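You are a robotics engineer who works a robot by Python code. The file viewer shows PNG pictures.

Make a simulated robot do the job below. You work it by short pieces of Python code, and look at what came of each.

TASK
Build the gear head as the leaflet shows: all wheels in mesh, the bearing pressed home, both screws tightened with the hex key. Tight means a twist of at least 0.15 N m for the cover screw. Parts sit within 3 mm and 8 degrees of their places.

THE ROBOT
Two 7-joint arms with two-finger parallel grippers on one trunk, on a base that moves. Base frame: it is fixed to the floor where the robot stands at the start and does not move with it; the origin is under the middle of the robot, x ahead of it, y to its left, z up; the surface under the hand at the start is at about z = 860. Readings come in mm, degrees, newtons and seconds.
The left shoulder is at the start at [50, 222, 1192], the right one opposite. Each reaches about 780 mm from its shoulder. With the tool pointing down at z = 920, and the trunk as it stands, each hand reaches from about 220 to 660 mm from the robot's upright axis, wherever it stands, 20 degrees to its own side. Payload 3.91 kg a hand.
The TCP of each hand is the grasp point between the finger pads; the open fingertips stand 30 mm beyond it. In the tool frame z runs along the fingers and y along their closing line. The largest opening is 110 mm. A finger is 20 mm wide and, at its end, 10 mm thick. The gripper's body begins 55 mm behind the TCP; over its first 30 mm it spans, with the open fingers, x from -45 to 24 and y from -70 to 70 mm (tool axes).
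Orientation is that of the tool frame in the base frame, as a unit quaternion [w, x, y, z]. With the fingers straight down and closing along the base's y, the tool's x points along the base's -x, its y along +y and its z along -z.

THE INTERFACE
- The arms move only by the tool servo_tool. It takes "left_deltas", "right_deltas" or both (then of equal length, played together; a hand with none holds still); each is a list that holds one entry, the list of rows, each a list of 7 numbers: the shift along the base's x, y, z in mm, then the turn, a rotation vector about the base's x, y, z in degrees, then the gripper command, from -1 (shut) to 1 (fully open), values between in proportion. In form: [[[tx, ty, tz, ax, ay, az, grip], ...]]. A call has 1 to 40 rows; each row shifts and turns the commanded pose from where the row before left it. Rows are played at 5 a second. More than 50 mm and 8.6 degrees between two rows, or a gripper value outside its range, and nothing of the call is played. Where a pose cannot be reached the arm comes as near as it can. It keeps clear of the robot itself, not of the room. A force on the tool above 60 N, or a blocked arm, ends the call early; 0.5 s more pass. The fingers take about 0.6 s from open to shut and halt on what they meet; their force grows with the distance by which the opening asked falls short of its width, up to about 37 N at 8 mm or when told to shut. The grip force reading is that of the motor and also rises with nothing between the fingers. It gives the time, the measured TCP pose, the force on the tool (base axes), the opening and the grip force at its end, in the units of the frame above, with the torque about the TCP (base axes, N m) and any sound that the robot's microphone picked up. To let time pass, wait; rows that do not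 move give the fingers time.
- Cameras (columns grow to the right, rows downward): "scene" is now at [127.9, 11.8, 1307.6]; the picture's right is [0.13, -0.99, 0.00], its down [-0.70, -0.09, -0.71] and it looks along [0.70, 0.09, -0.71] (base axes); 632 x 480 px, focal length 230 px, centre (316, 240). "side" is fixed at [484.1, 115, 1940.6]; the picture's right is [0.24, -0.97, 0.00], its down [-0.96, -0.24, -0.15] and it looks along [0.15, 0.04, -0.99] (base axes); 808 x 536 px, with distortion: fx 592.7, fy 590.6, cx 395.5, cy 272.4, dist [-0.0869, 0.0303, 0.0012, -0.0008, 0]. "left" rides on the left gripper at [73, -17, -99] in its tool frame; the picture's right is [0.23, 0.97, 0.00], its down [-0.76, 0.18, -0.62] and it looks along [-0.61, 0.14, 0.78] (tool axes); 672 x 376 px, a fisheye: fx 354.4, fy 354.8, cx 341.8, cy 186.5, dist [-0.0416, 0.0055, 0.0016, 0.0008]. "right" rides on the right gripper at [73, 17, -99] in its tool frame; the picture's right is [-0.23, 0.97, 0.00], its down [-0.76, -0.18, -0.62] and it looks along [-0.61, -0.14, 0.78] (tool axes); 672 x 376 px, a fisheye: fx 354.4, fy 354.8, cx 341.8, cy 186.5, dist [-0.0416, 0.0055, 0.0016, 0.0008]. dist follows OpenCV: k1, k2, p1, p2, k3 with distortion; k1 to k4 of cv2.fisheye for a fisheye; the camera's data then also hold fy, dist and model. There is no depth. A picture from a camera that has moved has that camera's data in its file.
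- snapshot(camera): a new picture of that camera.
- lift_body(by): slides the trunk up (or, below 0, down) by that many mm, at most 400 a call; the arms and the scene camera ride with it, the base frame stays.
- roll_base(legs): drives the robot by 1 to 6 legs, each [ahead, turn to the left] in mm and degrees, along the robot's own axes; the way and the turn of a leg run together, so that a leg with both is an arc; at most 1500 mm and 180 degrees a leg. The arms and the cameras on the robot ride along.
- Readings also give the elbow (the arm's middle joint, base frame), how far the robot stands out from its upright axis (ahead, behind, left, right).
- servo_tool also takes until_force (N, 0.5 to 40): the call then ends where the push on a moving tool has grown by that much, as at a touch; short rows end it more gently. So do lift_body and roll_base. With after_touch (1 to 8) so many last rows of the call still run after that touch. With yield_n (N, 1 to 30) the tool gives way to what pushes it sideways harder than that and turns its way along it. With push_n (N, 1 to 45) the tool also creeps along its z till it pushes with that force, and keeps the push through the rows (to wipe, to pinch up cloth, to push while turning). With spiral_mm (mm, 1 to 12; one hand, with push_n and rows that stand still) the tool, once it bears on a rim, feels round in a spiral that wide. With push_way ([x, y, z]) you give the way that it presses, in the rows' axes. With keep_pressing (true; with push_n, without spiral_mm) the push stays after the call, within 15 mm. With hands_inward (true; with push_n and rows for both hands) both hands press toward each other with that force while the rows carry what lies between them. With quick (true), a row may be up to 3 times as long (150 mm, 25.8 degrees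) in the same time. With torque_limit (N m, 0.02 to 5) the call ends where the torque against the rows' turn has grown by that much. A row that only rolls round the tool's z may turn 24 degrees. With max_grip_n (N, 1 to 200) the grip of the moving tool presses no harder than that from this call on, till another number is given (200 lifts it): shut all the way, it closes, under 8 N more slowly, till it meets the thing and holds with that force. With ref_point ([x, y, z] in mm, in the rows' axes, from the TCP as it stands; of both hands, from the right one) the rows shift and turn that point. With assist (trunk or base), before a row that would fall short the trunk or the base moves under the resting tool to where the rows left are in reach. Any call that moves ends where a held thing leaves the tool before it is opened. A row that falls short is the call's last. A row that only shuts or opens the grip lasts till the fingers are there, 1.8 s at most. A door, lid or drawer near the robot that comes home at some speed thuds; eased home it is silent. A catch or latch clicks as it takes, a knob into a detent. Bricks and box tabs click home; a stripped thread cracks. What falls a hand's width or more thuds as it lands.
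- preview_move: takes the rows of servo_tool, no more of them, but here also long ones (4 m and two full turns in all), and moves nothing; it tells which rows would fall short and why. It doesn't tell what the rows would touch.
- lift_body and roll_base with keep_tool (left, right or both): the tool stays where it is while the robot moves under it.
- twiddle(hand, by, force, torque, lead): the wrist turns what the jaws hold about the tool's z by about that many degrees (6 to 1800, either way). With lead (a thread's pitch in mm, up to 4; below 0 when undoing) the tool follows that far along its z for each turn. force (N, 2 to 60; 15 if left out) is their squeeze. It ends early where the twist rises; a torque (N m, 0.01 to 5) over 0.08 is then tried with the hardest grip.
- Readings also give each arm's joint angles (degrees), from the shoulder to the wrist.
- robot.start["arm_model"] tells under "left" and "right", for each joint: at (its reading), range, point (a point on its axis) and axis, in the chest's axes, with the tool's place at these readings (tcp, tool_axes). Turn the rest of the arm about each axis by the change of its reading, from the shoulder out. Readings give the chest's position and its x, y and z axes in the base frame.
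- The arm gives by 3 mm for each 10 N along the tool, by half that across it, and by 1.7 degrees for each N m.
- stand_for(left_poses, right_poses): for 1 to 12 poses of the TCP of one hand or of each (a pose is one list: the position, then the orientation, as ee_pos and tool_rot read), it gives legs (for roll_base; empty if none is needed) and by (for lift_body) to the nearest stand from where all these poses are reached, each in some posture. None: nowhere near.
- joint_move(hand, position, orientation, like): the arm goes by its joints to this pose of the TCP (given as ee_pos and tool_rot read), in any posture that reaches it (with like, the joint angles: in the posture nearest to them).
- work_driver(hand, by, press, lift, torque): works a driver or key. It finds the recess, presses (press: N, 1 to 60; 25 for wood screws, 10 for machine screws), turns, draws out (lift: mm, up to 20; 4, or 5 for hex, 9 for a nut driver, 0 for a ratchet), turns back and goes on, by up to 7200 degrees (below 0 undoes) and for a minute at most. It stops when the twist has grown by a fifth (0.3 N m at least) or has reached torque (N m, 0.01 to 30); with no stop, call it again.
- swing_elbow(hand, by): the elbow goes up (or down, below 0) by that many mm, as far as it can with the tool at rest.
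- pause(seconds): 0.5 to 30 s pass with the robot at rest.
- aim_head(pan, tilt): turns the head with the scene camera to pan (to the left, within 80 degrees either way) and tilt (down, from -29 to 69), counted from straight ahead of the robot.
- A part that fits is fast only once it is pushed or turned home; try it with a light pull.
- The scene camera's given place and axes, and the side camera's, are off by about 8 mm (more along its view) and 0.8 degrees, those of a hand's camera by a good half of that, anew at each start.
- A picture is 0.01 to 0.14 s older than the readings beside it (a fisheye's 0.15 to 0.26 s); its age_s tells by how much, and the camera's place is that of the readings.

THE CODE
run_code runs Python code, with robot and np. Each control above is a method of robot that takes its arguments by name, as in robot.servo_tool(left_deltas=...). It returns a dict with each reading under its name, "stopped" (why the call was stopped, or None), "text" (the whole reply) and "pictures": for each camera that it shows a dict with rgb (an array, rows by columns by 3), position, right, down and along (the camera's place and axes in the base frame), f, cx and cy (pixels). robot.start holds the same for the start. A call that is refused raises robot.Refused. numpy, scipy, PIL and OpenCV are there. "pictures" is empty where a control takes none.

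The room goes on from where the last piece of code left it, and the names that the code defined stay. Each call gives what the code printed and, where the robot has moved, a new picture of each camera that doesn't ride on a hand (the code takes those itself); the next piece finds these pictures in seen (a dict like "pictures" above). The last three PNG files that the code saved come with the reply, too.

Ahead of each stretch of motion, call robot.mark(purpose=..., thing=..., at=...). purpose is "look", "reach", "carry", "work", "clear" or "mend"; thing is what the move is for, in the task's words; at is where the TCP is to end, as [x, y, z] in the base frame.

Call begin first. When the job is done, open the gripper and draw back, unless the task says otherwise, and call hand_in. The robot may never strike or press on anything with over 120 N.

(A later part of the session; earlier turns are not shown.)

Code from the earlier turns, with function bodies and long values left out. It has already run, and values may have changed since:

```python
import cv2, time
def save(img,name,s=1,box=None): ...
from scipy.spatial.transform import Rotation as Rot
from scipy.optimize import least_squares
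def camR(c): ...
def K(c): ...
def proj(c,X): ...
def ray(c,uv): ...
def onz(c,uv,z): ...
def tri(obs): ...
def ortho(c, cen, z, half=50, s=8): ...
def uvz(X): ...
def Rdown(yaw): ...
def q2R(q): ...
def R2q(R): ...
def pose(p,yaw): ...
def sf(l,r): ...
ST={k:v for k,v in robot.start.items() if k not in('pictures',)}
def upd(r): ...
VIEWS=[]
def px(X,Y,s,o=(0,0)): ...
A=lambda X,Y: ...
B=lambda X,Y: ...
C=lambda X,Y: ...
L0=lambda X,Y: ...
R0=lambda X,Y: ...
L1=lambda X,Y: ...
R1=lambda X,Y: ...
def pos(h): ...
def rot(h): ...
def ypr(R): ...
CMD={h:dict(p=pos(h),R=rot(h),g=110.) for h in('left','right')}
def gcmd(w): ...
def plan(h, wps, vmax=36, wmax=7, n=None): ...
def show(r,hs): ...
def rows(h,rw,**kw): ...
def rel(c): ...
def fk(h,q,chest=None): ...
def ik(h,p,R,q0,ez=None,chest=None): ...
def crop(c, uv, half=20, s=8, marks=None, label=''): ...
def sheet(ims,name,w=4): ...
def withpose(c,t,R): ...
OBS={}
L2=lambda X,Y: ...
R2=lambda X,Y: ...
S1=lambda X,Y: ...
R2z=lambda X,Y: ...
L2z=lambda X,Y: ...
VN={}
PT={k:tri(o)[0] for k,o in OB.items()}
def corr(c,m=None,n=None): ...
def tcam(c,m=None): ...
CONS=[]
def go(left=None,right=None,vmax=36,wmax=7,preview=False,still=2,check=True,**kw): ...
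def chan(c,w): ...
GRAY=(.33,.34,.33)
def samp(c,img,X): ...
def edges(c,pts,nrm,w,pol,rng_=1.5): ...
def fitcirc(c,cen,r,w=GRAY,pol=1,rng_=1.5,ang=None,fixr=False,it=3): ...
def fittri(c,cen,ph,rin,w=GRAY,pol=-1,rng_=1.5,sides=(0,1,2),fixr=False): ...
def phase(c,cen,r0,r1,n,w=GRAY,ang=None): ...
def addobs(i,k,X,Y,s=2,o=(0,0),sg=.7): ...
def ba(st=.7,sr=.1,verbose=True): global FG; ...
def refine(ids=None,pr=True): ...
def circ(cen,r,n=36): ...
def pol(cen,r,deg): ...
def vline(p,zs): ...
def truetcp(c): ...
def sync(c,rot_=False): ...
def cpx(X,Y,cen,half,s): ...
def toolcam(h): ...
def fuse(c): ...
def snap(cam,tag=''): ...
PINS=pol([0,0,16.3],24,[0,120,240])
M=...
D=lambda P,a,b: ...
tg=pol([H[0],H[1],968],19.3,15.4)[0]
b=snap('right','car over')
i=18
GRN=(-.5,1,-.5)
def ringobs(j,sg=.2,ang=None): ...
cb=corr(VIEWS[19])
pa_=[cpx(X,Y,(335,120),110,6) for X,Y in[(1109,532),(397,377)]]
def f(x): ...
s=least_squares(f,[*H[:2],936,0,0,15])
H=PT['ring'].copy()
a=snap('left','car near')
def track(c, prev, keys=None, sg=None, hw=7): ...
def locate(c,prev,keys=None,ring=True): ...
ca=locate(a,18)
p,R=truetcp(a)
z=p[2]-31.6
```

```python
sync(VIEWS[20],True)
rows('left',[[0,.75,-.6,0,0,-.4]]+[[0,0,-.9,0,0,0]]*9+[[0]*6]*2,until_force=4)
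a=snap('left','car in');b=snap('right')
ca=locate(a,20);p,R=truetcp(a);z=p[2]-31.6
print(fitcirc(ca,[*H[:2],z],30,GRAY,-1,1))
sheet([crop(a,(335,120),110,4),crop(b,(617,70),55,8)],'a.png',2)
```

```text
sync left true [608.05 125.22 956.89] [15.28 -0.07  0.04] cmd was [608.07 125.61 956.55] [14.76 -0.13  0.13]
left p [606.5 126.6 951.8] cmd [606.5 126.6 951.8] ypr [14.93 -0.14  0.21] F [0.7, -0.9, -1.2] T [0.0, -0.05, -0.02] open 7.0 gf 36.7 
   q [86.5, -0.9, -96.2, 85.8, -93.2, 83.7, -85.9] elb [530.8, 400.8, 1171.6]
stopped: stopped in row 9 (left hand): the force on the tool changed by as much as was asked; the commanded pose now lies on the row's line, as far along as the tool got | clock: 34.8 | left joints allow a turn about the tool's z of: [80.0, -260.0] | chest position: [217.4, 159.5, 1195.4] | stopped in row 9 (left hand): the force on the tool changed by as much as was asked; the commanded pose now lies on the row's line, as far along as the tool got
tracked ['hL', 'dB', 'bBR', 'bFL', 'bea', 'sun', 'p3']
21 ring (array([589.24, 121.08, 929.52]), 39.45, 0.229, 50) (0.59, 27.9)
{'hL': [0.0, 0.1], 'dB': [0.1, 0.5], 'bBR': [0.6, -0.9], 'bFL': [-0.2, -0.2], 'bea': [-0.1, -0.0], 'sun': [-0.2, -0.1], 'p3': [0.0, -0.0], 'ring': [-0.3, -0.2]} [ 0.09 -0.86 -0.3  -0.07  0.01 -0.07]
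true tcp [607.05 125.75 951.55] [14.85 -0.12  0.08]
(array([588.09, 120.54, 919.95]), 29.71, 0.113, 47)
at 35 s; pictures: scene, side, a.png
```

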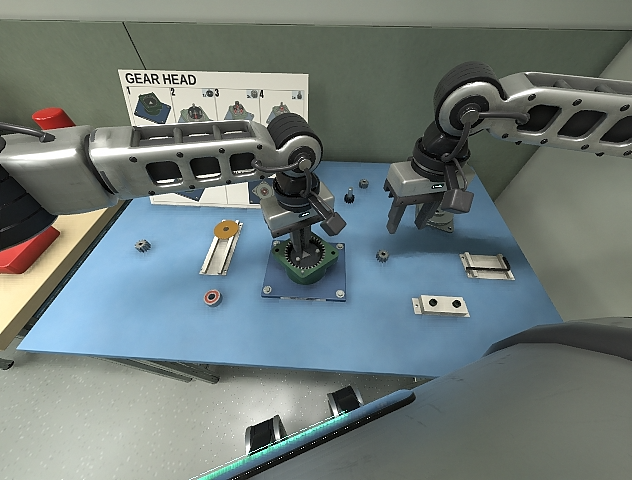

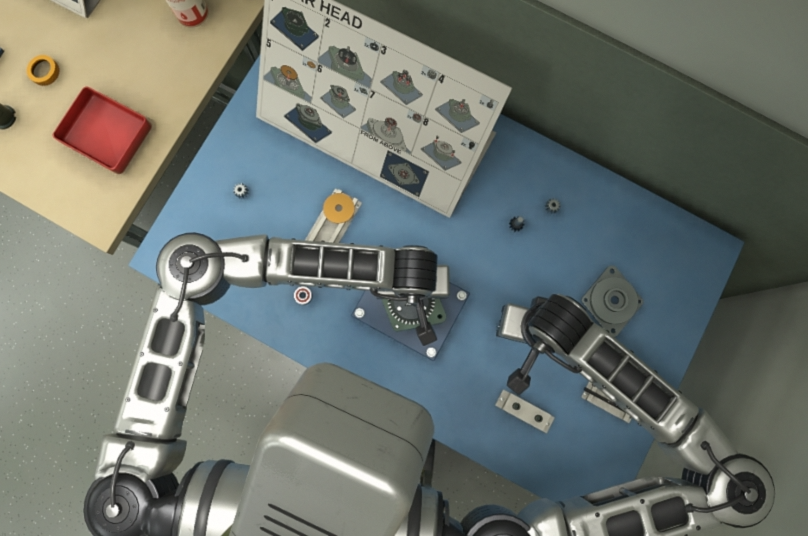

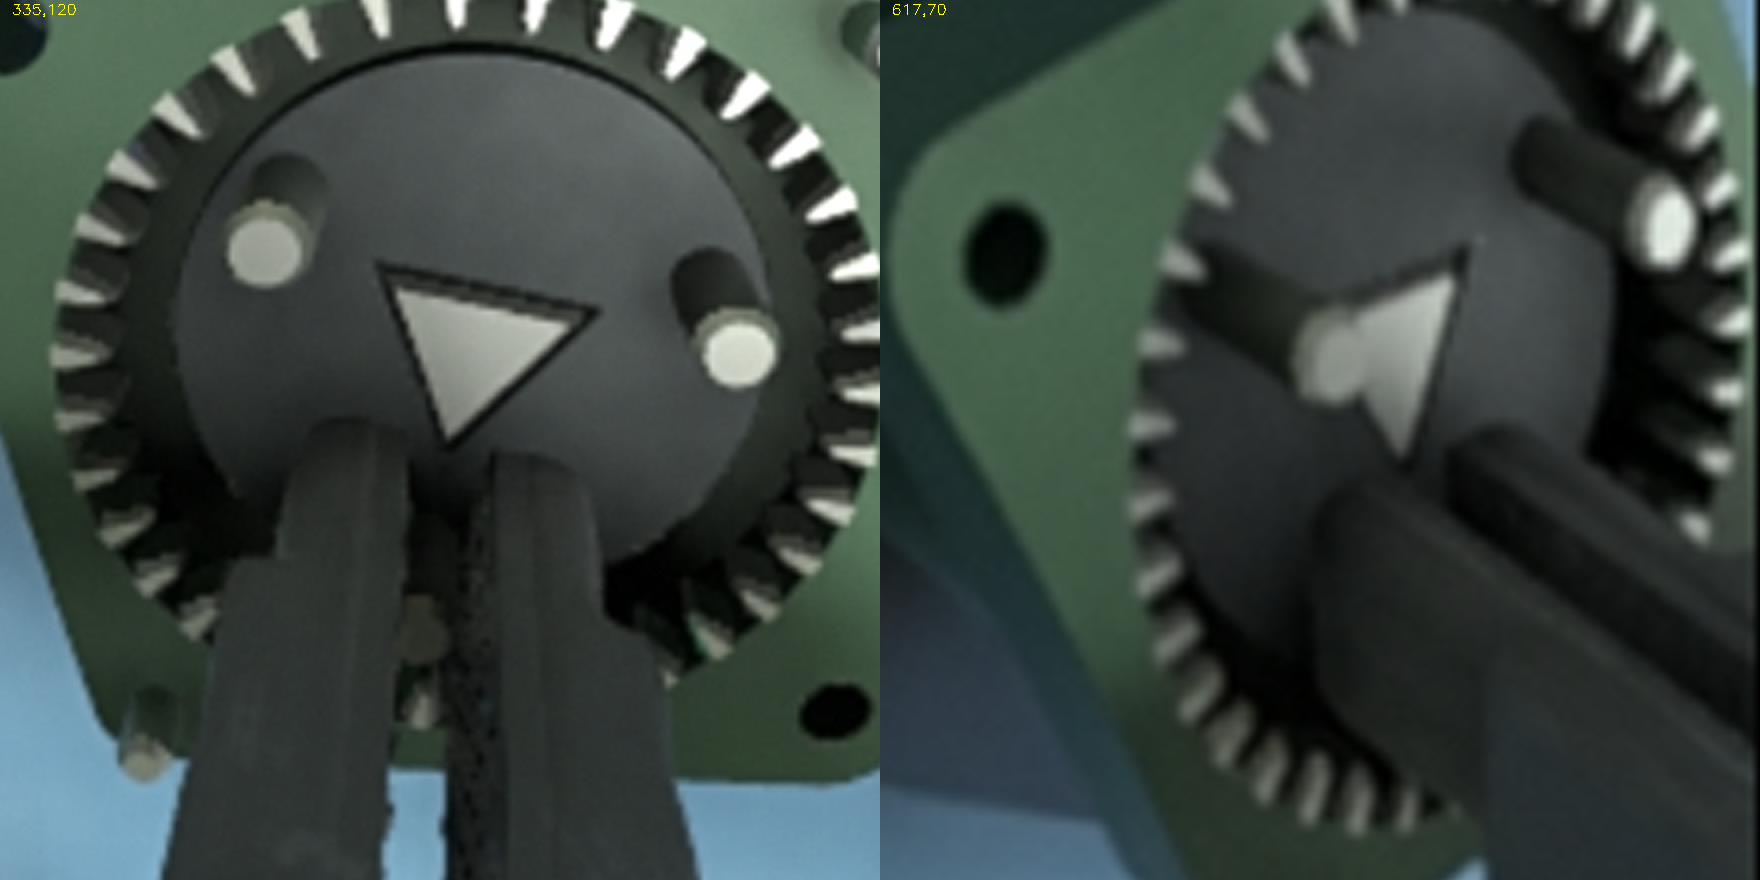

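```python
sync(a,True)
robot.mark(purpose='clear',thing='planet carrier',at=[607,126,985])
rows('left',[[0,0,0,0,0,0,13],[0,0,3,0,0,0,13],[0,0,8,0,0,0,13],[0,0,12,0,0,0,13],[0,0,8,0,0,0,26],[0,0,3,0,0,0,40],[0]*6+[40],[0]*6+[40]])
a=snap('left','car seated');b=snap('right','car seated');print(a['id'])
ca=locate(a,21)
sheet([crop(a,(345,90),110,4),crop(b,(617,70),55,8)],'a.png',2)
```

```text
sync left true [607.05 125.75 951.55] [14.85 -0.12  0.08] cmd was [606.5 126.6 951.8] [14.93 -0.14  0.21]
left p [606.8 126.4 988.2] cmd [607.05 125.75 985.55] ypr [14.93 -0.14  0.21] F [-0.8, -0.8, 0.2] T [0.0, 0.04, 0.01] open 39.8 gf 0.0 
   q [89.9, -0.4, -93.2, 86.9, -90.2, 86.9, -85.6] elb [533.2, 403.6, 1192.5]
stopped: None | clock: 36.8 | left_mean force: [-0.1, 0.1, 0.05] | right_mean force: [-0.05, -0.07, 0.08] | left joints allow a turn about the tool's z of: [80.0, -250.0] | chest position: [217.3, 159.5, 1195.5]
23
tracked ['hL', 'bBR', 'bFL', 'bea', 'sun', 'p3']
23 ring (array([589.28, 120.63, 929.72]), 39.44, 0.151, 46) (0.48, 33.2)
{'hL': [-0.1, 0.1], 'bBR': [0.7, -0.7], 'bFL': [-0.3, -0.3], 'bea': [-0.0, -0.0], 'sun': [-0.2, 0.0], 'p3': [-0.2, 0.2], 'ring': [0.3, -0.1]} [-0.43 -0.37 -0.34 -0.1   0.   -0.06]
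true tcp [606.51 126.61 987.04] [14.84 -0.14  0.08]
at 37 s; pictures: scene, side, a.png
```

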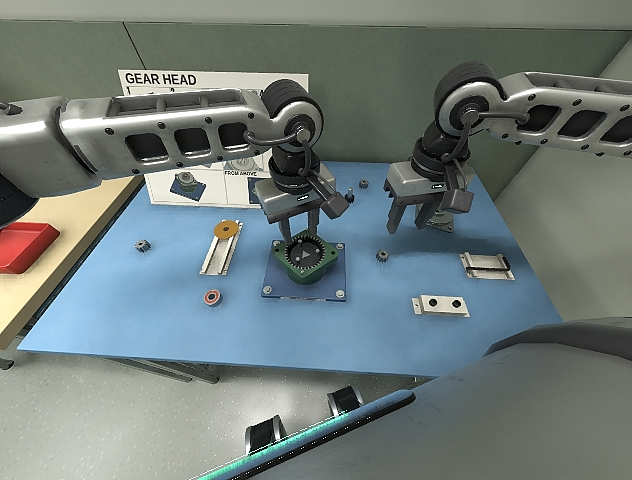

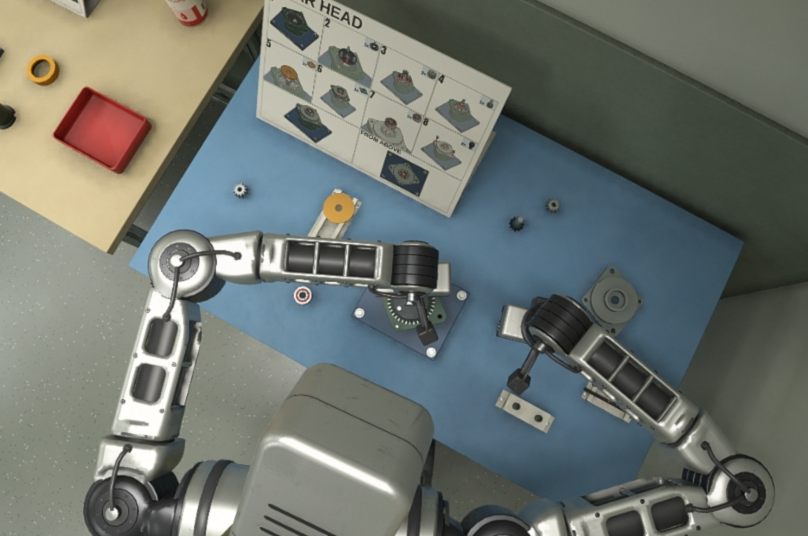

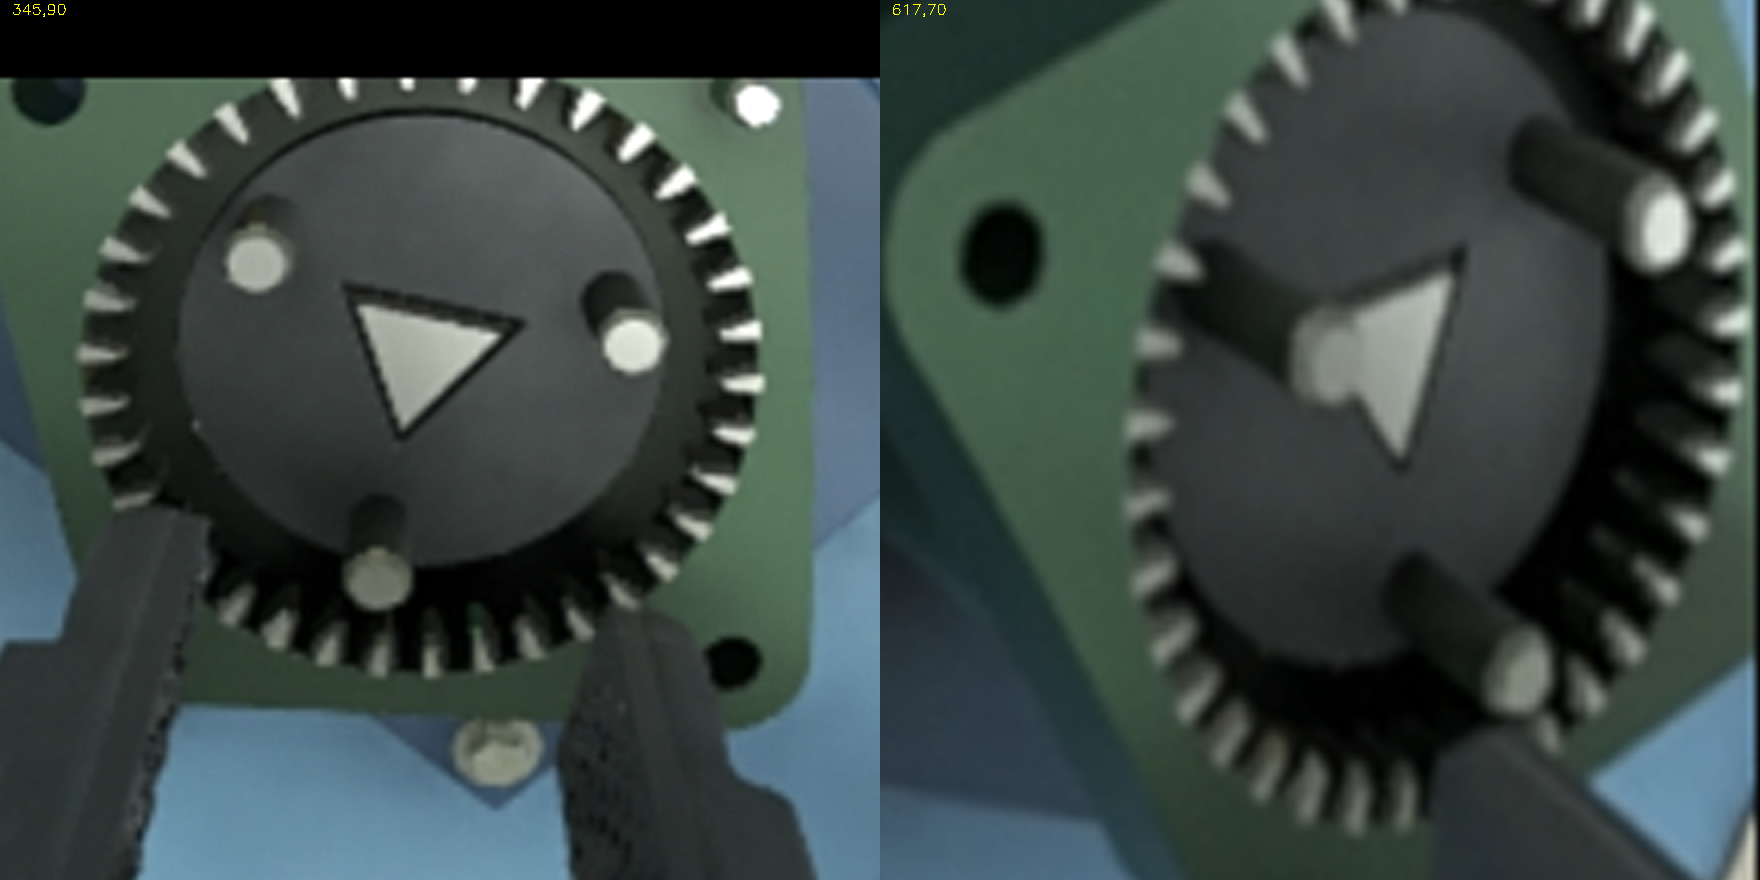

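```python
for k,l_,r_ in[('k0',(376,584),(1522,673)),('k1',(633,347),(1663,224)),('k2',(254,267),(1335,362))]:
    OBS[(23,k)]=(cpx(*l_,(345,90),110,4),.3);OBS[(24,k)]=(cpx(r_[0]-880,r_[1],(617,70),55,8),.3);PT[k]=onz(corr(VIEWS[23]),OBS[(23,k)][0],935)[0]
locate(VIEWS[24],10)
cc=(PT['k0']+PT['k1']+PT['k2'])/3
print(cc,PT['ring'],PT['tri'],[(PT[k],np.degrees(np.arctan2(*(PT[k]-cc)[1::-1])).round(2)) for k in('k0','k1','k2')],PT['p1'],PT['p2'])
sync(VIEWS[23],True);sync(VIEWS[24],True)
robot.mark(purpose='reach',thing='planet wheels',at=(PT['p2']+[0,0,22]).tolist())
go([((660,290,995),5,42),(PT['p1']+[-3,-8,85],-.4,42),(PT['p1']+[0,0,50],None,42)],[(PT['p2']+[0,0,50],.5,42)])
a=snap('left','p1 pre');b=snap('right','p2 pre');print(a['id'])
save(np.vstack([a['rgb'],b['rgb']]),'c.png',2)
```

```text
tracked ['p2', 'hR', 'bBR', 'dB', 'covN']
24 ring (array([589.48, 120.4 , 929.61]), 39.45, 0.309, 56) (0.45, 28.0)
{'k0': [-0.0, 0.1], 'k1': [-0.0, 0.1], 'k2': [-0.1, 0.4], 'p2': [0.1, -0.0], 'hR': [0.1, -0.2], 'bBR': [-0.0, 0.8], 'dB': [-1.0, -0.5], 'covN': [-0.0, 0.3], 'ring': [0.1, -0.3]} [ 0.46  0.65  0.55  0.07 -0.06 -0.04]
true tcp [ 577.91  -68.95 1000.64] [-0.03  0.15  0.07]
[588.5  120.63 936.23] [589.15 120.77 929.59] [589.2  120.75 918.88] [(array([611.49, 126.93, 936.27]), np.float64(15.33)), (array([571.39, 137.71, 936.05]), np.float64(135.05)), (array([582.63,  97.25, 936.38]), np.float64(-104.1))] [718.85 481.99 876.1 ] [585.94 -52.71 876.  ]
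sync left true [606.36 126.56 986.97] [14.82 -0.16  0.08] cmd was [607.05 125.75 985.55] [14.85 -0.12  0.08]
sync right true [ 577.91  -68.95 1000.64] [-0.03  0.15  0.07] cmd was [578.19 -69.6  999.46] [0. 0. 0.]
left p [722.  481.6 926.2] cmd [718.85 481.99 926.1 ] ypr [-0.34  0.23 -0.23] F [0.7, -0.3, -0.4] T [-0.02, 0.0, 0.02] open 39.8 gf 0.1 
   q [83.0, 37.7, -93.6, 70.1, -92.3, 80.8, -155.5] elb [457.1, 586.8, 1165.1]
right p [585.3 -51.9 926.4] cmd [585.94 -52.71 926.  ] ypr [0.46 0.23 0.  ] F [0.1, -0.6, 0.3] T [0.0, 0.0, 0.0] open 43.0 gf 0.1 
   q [75.6, 68.8, -90.9, 126.1, -102.6, 81.6, -114.4] elb [456.3, -306.4, 1165.7]
stopped: None | clock: 40.0 | left_mean force: [0.05, 0.18, 0.02] | right_mean force: [-0.14, -0.65, -0.12] | left joints allow a turn about the tool's z of: [10.0, -320.0] | right joints allow a turn about the tool's z of: [280.0, -60.0] | chest position: [217.3, 159.6, 1195.5]
25
at 40 s; pictures: scene, side, c.png
```

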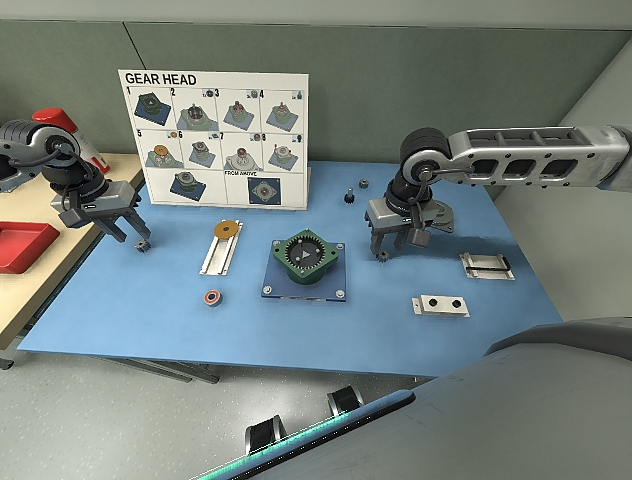

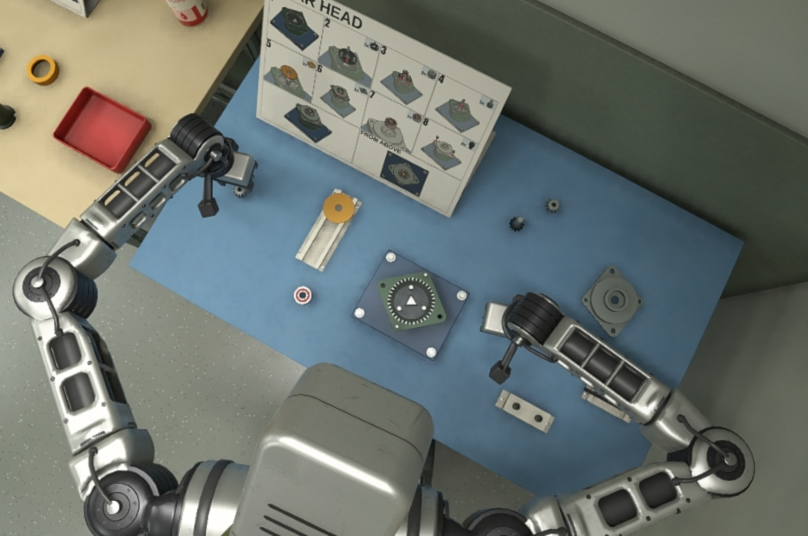

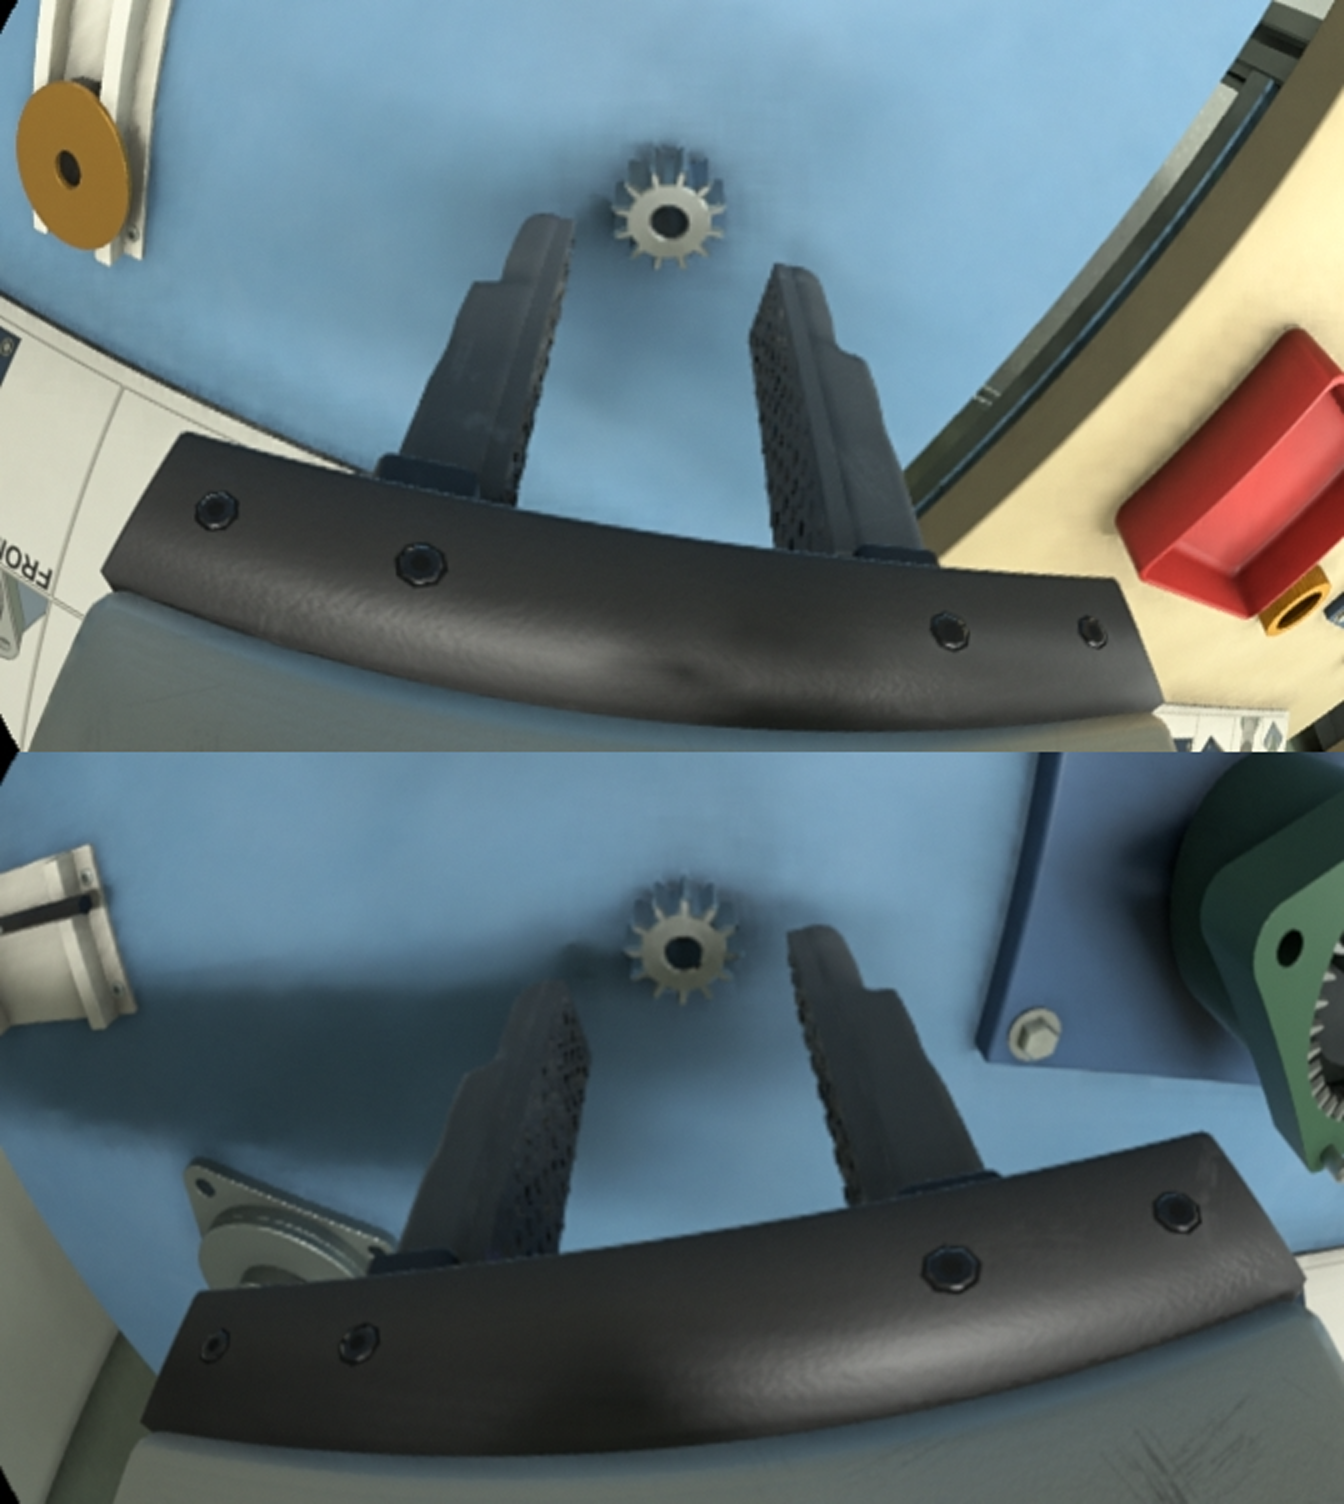

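```python
for k,X,Y in[('p1',669,221),('was',68,169)]: addobs(25,k,X,Y)
for k,X,Y in[('p2',683,952),('hR',1290,947),('bBR',1041,1041),('covN',204,1188)]: addobs(26,k,X,Y-752)
ba(st=.6,verbose=False);refine([25,26]);ba(st=.6,verbose=23)
ims=[]
for i,k in((25,'p1'),(26,'p2')):
    c=corr(VIEWS[i]);p,R=truetcp(VIEWS[i]);ph=phase(c,PT[k],10,12,12);print(k,PT[k],p,ypr(R),ph,fitcirc(c,PT[k],9.2,GRAY,-1,1))
    ims.append(crop(c,proj(c,PT[k]-[0,0,8])[0],40,11,proj(c,np.vstack([pol(PT[k],13.5,ph[0]+np.arange(12)*30),pol(PT[k]-[0,0,16],13.5,ph[0]+np.arange(12)*30)]))))
sheet(ims,'a.png',2)
```

```text
25 p1 (4.35, 0.1, 60) [0.34 0.18]; 26 p2 (4.18, 0.085, 60) [0.03 0.22]; 26 hR (4.02, 0.051, 60) [-0.11  0.54]; 23 left n 10 rms 0.25 [-0.66 -0.32 -0.47 -0.08 -0.   -0.08] []
24 right n 9 rms 0.37 [ 0.46  0.67  0.54  0.07 -0.06 -0.04] []
25 left n 2 rms 0.47 [-0.03 -0.13  0.63 -0.06 -0.02 -0.  ] []
26 right n 4 rms 0.85 [ 0.01 -0.68  0.11 -0.03  0.03 -0.01] [('bBR', [-2.1, -1.0])]
finger rms 0.55 [ 9.5   0.67 30.  ]
{'left': array([ 2.21, -0.25,  1.18,  0.36,  0.38, -0.25]), 'right': array([-3.08,  2.77,  6.89, -0.52,  0.43,  0.18]), 'scene': array([-0.57,  0.85, -1.5 , -0.63,  0.94,  0.73]), 'side': array([ 2.12,  0.41,  7.09, -0.3 , -0.45, -0.03])}
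cost 327.133875874455 418
{'bBL': [663.5, 176.5, 874.0], 'bBR': [627.5, 35.3, 874.1], 'bFL': [550.8, 206.7, 874.1], 'bFR': [514.1, 64.6, 874.0], 'bea': [556.3, 313.1, 874.8], 'c0': [661.1, 221.7, 886.0], 'c1': [623.0, 238.6, 884.5], 'c2': [627.7, 198.5, 894.6], 'covF': [739.0, -222.8, 867.2], 'covL': [676.1, -188.4, 862.7], 'covN': [632.2, -247.7, 864.7], 'dB': [637.5, 107.9, 938.4], 'dF': [540.6, 133.6, 938.5], 'hL': [602.8, 174.0, 929.6], 'hR': [575.3, 67.4, 929.5], 'k0': [611.4, 126.9, 936.2], 'k1': [571.3, 137.7, 936.0], 'k2': [582.5, 97.2, 936.3], 'p1': [718.6, 481.6, 876.1], 'p2': [585.7, -52.7, 876.0], 'p3': [832.2, -91.3, 875.9], 'pinL': [664.3, 330.5, 892.1], 'pinN': [625.5, 315.9, 892.2], 'pinR': [657.7, 289.5, 892.2], 'ring': [589.0, 120.7, 929.5], 's1': [460.0, -102.2, 883.3], 's2': [448.7, -144.7, 883.7], 'sun': [781.2, -32.6, 902.6], 'tri': [589.1, 120.7, 918.8], 'was': [729.8, 292.8, 872.5]}
p1 [718.55 481.63 876.1 ] [722.58 482.16 926.63] [-0.42  0.22 -0.2 ] (29.2, 10.7) (array([718.6 , 481.55, 876.1 ]), 9.53, 0.158, 58)
p2 [585.69 -52.72 875.98] [585.81 -52.55 926.49] [ 0.5   0.28 -0.04] (16.35, 6.5) (array([585.9 , -52.74, 875.98]), 9.4, 0.248, 56)
at 40 s; pictures: a.png
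```

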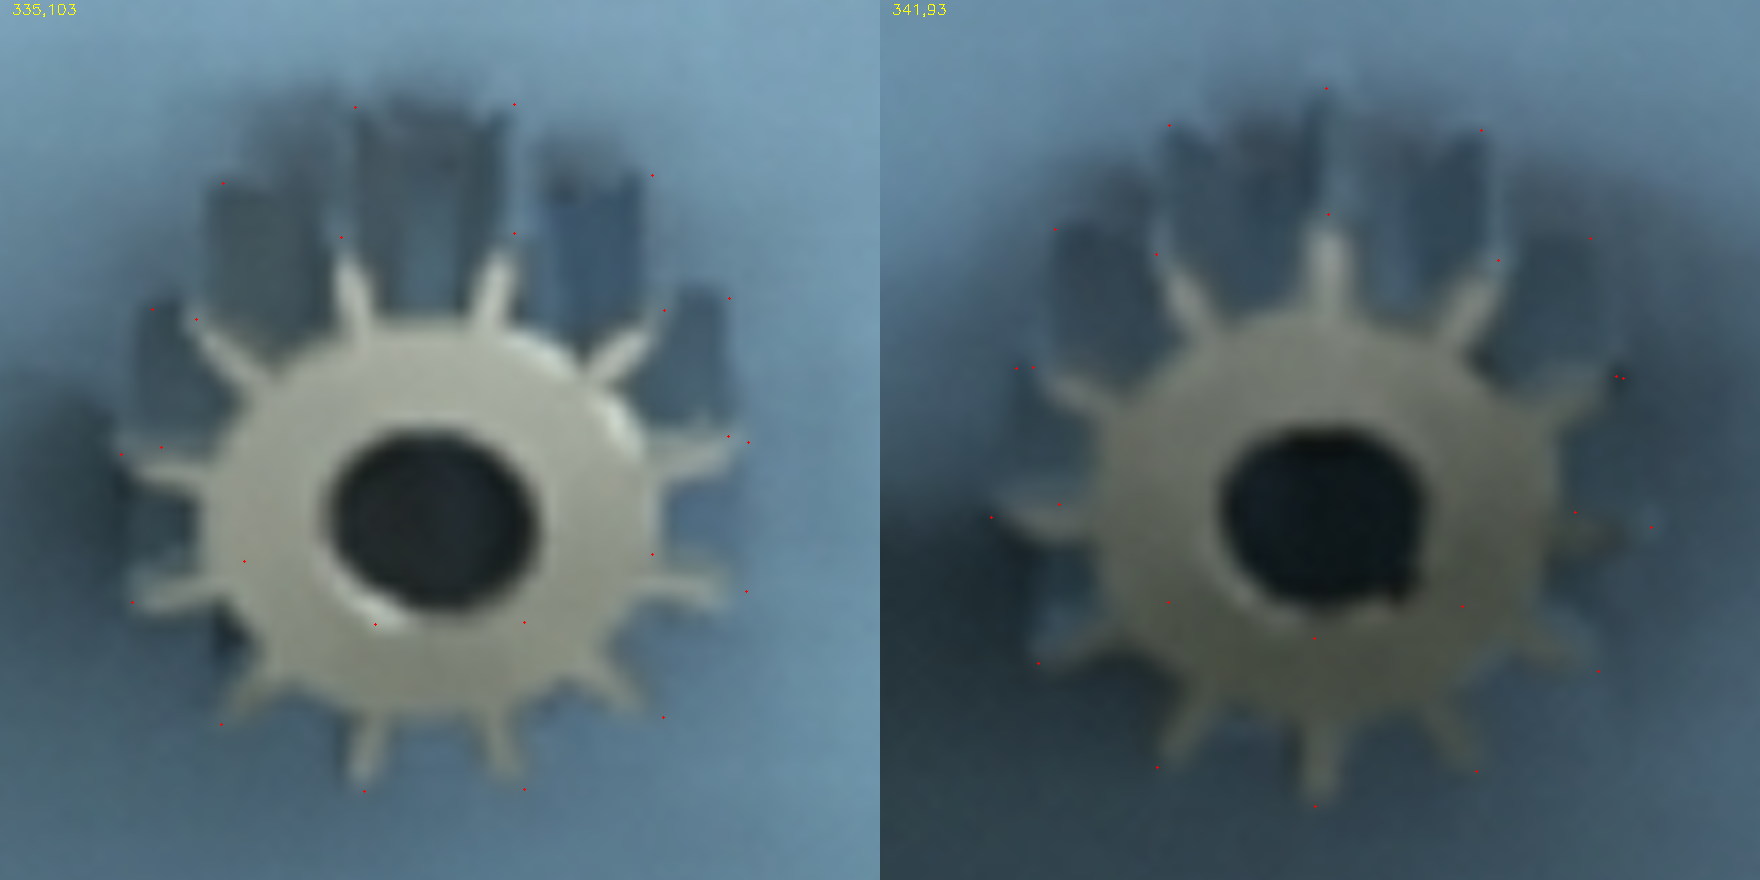

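```python
sync(VIEWS[25],True);sync(VIEWS[26],True)
for k in list(OBS):
    if k[1] in('bBR','bBL','bFL','bFR'): OBS[k]=(OBS[k][0],1.5)
def grip(w,hs,n=1,**kw):
    r=upd(robot.servo_tool(**{h+'_deltas':[[[0.]*6+[gcmd(w)]]*n] for h in hs},**kw))
    for h in hs: CMD[h]['g']=w
    show(r,hs)
robot.mark(purpose='reach',thing='planet wheels',at=(PT['p2']+[0,0,22]).tolist())
go([(PT['p1']+[0,0,38],10,39),(PT['p1']+[0,0,22],14.2,36)],[(PT['p2']+[0,0,22],1,36)],vmax=12,still=0)
grip(0,['left','right'])
assert 22<ST['right_opening']<28
tg=PT['k2']+[0,0,42]
robot.mark(purpose='carry',thing='planet wheel',at=tg.tolist())
go(None,[(PT['p2']+[0,0,50],None,None),((584,15,988),None,None),(tg+[0,0,10],.4,None),(tg,None,None)],vmax=28)
b=snap('right','p2 over');a=snap('left','p1 gripped');print(b['id'])
save(np.vstack([a['rgb'],b['rgb']]),'c.png',2)
```

```text
sync left true [722.58 482.16 926.63] [-0.42  0.22 -0.2 ] cmd was [718.85 481.99 926.1 ] [-0.4  0.   0. ]
sync right true [585.81 -52.55 926.49] [ 0.5   0.28 -0.04] cmd was [585.94 -52.71 926.  ] [0.5 0.  0. ]
left p [715.9 481.2 897.2] cmd [718.55 481.63 898.1 ] ypr [14.14 -0.1  -0.13] F [0.8, 0.0, -0.4] T [0.01, 0.01, 0.01] open 37.2 gf 0.0 
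   q [79.9, 37.9, -94.2, 70.6, -94.1, 77.3, -140.2] elb [456.8, 587.0, 1148.9]
right p [588.1 -51.6 897.4] cmd [585.69 -52.72 897.98] ypr [ 1.15 -0.11 -0.  ] F [0.2, -0.2, 0.3] T [0.0, -0.03, -0.01] open 37.4 gf 0.0 
   q [72.1, 67.5, -92.8, 124.0, -106.8, 78.0, -114.7] elb [457.0, -300.5, 1150.9]
stopped: None | clock: 41.4 | left joints allow a turn about the tool's z of: [30.0, -310.0] | right joints allow a turn about the tool's z of: [290.0, -60.0] | chest position: [217.3, 159.5, 1195.5]
left p [715.8 481.1 897.4] cmd [718.55 481.63 898.1 ] ypr [14.14 -0.1  -0.13] F [1.0, -0.3, 0.1] T [-0.04, -0.03, 0.02] open 25.7 gf 37.4 
   q [79.9, 37.9, -94.2, 70.7, -94.1, 77.4, -140.2] elb [456.8, 587.0, 1148.9]
right p [588.1 -51.7 897.6] cmd [585.69 -52.72 897.98] ypr [ 1.15 -0.11 -0.  ] F [0.8, -0.4, 0.5] T [-0.01, 0.0, -0.01] open 25.7 gf 37.0 
   q [72.1, 67.5, -92.8, 124.0, -106.8, 78.0, -114.7] elb [457.0, -300.5, 1150.9]
stopped: None | clock: 42.0 | left_mean force: [0.15, -0.1, 0.21] | right_mean force: [-0.25, -0.17, 0.2] | left joints allow a turn about the tool's z of: [30.0, -310.0] | right joints allow a turn about the tool's z of: [290.0, -60.0] | chest position: [217.3, 159.6, 1195.5]
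right p [581.2  97.6 978.4] cmd [582.53  97.19 978.33] ypr [ 0.46  0.   -0.11] F [-0.6, -0.1, -0.9] T [-0.02, 0.01, 0.05] open 25.7 gf 37.2 
   q [82.4, 38.7, -87.2, 120.7, -96.1, 91.4, -90.8] elb [560.0, -189.8, 1163.8]
stopped: None | clock: 44.6 | left_mean force: [-0.2, -0.26, 0.17] | right_mean force: [0.26, -0.29, -0.62] | right joints allow a turn about the tool's z of: [260.0, -80.0] | chest position: [217.4, 159.6, 1195.9]
27
at 45 s; pictures: scene, side, c.png
```

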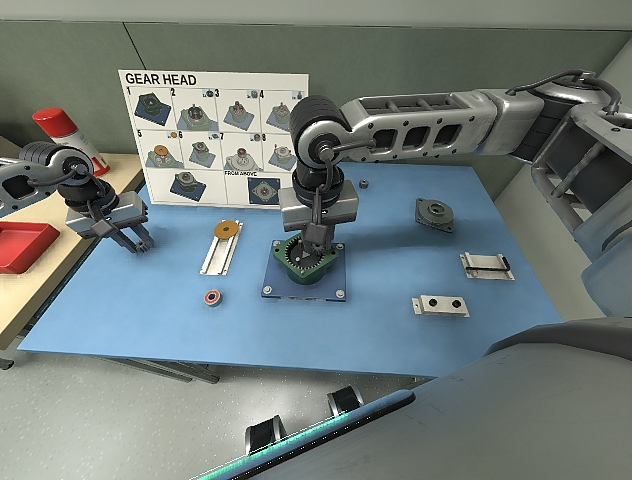

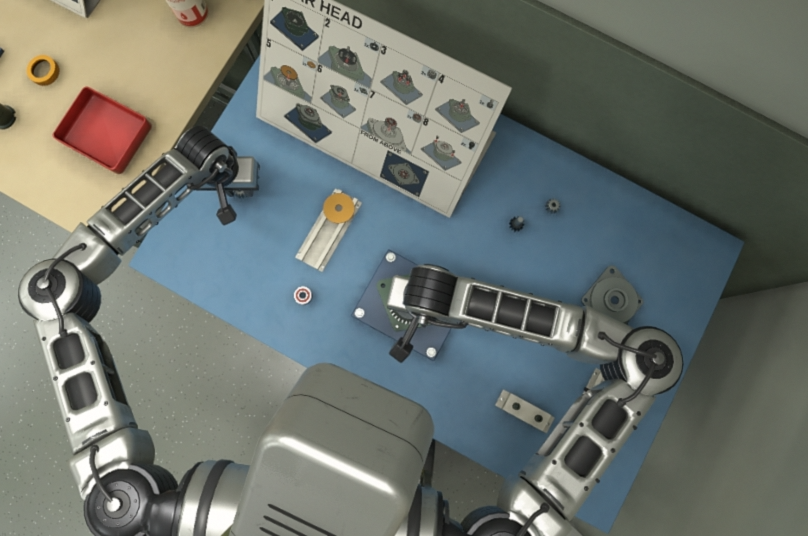

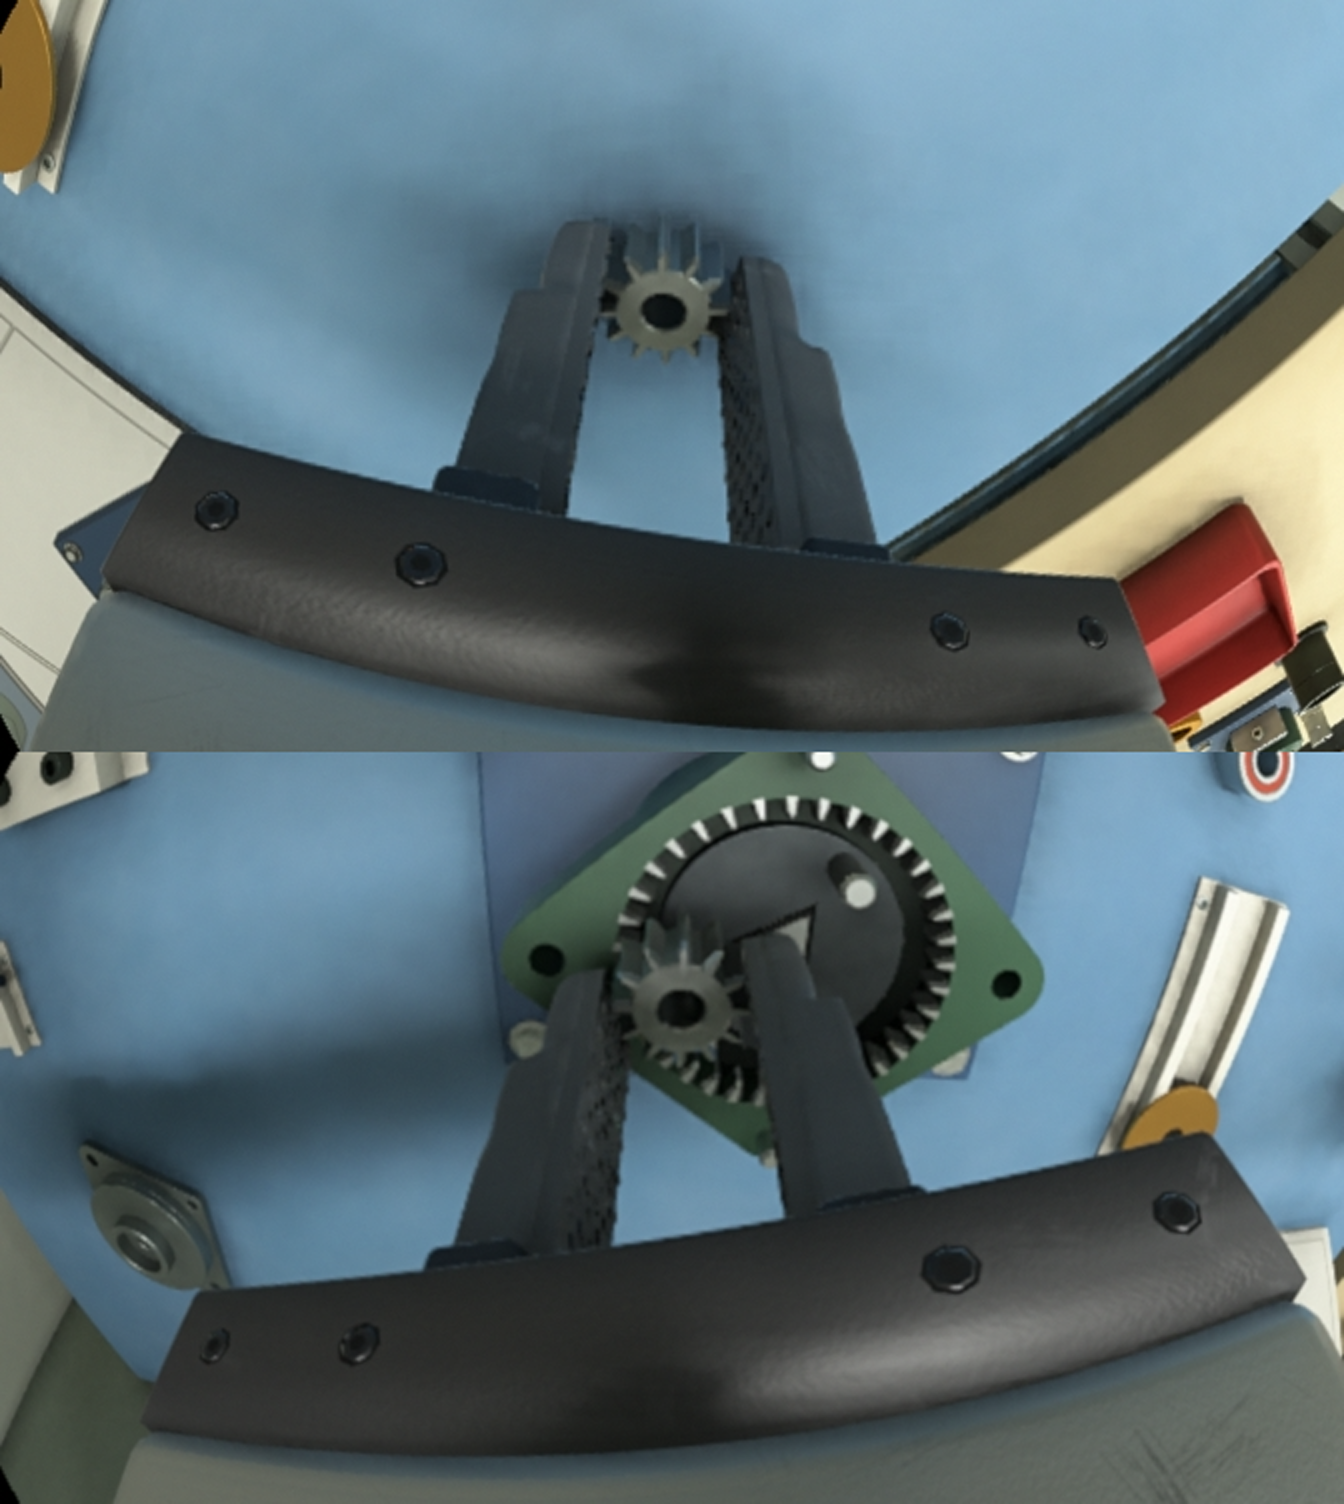

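```python
robot.mark(purpose='carry',thing='planet wheel',at=[590,282,1000])
go([(PT['p1']+[-2,-2,52],None,None),((660,390,985),0,None),((590,282,1000),-20,None)],vmax=32)
a=snap('left','wait');b=snap('right','p2 over');print(a['id'])
save(np.vstack([a['rgb'],b['rgb']]),'c.png',2)
ca=corr(a);cb=corr(b);X=pos('right')-[0,0,22]
sheet([crop(ca,proj(ca,X-[0,0,12])[0],55,8),crop(cb,proj(cb,X)[0],40,11)],'a.png',2)
```

```text
left p [587.1 282.5 998.1] cmd [ 590.  282. 1000.] ypr [-20.04  -0.32   0.17] F [-0.3, 0.3, -0.3] T [-0.01, 0.03, 0.0] open 25.7 gf 37.0 
   q [90.9, 29.7, -92.7, 110.6, -90.4, 87.5, -127.0] elb [483.3, 551.3, 1201.2]
stopped: None | clock: 47.3 | left_mean force: [-0.12, -0.05, -0.57] | right_mean force: [-0.26, 0.14, -0.59] | left joints allow a turn about the tool's z of: [40.0, -300.0] | chest position: [217.2, 159.6, 1198.1]
29
at 47 s; pictures: scene, side, c.png, a.png
```

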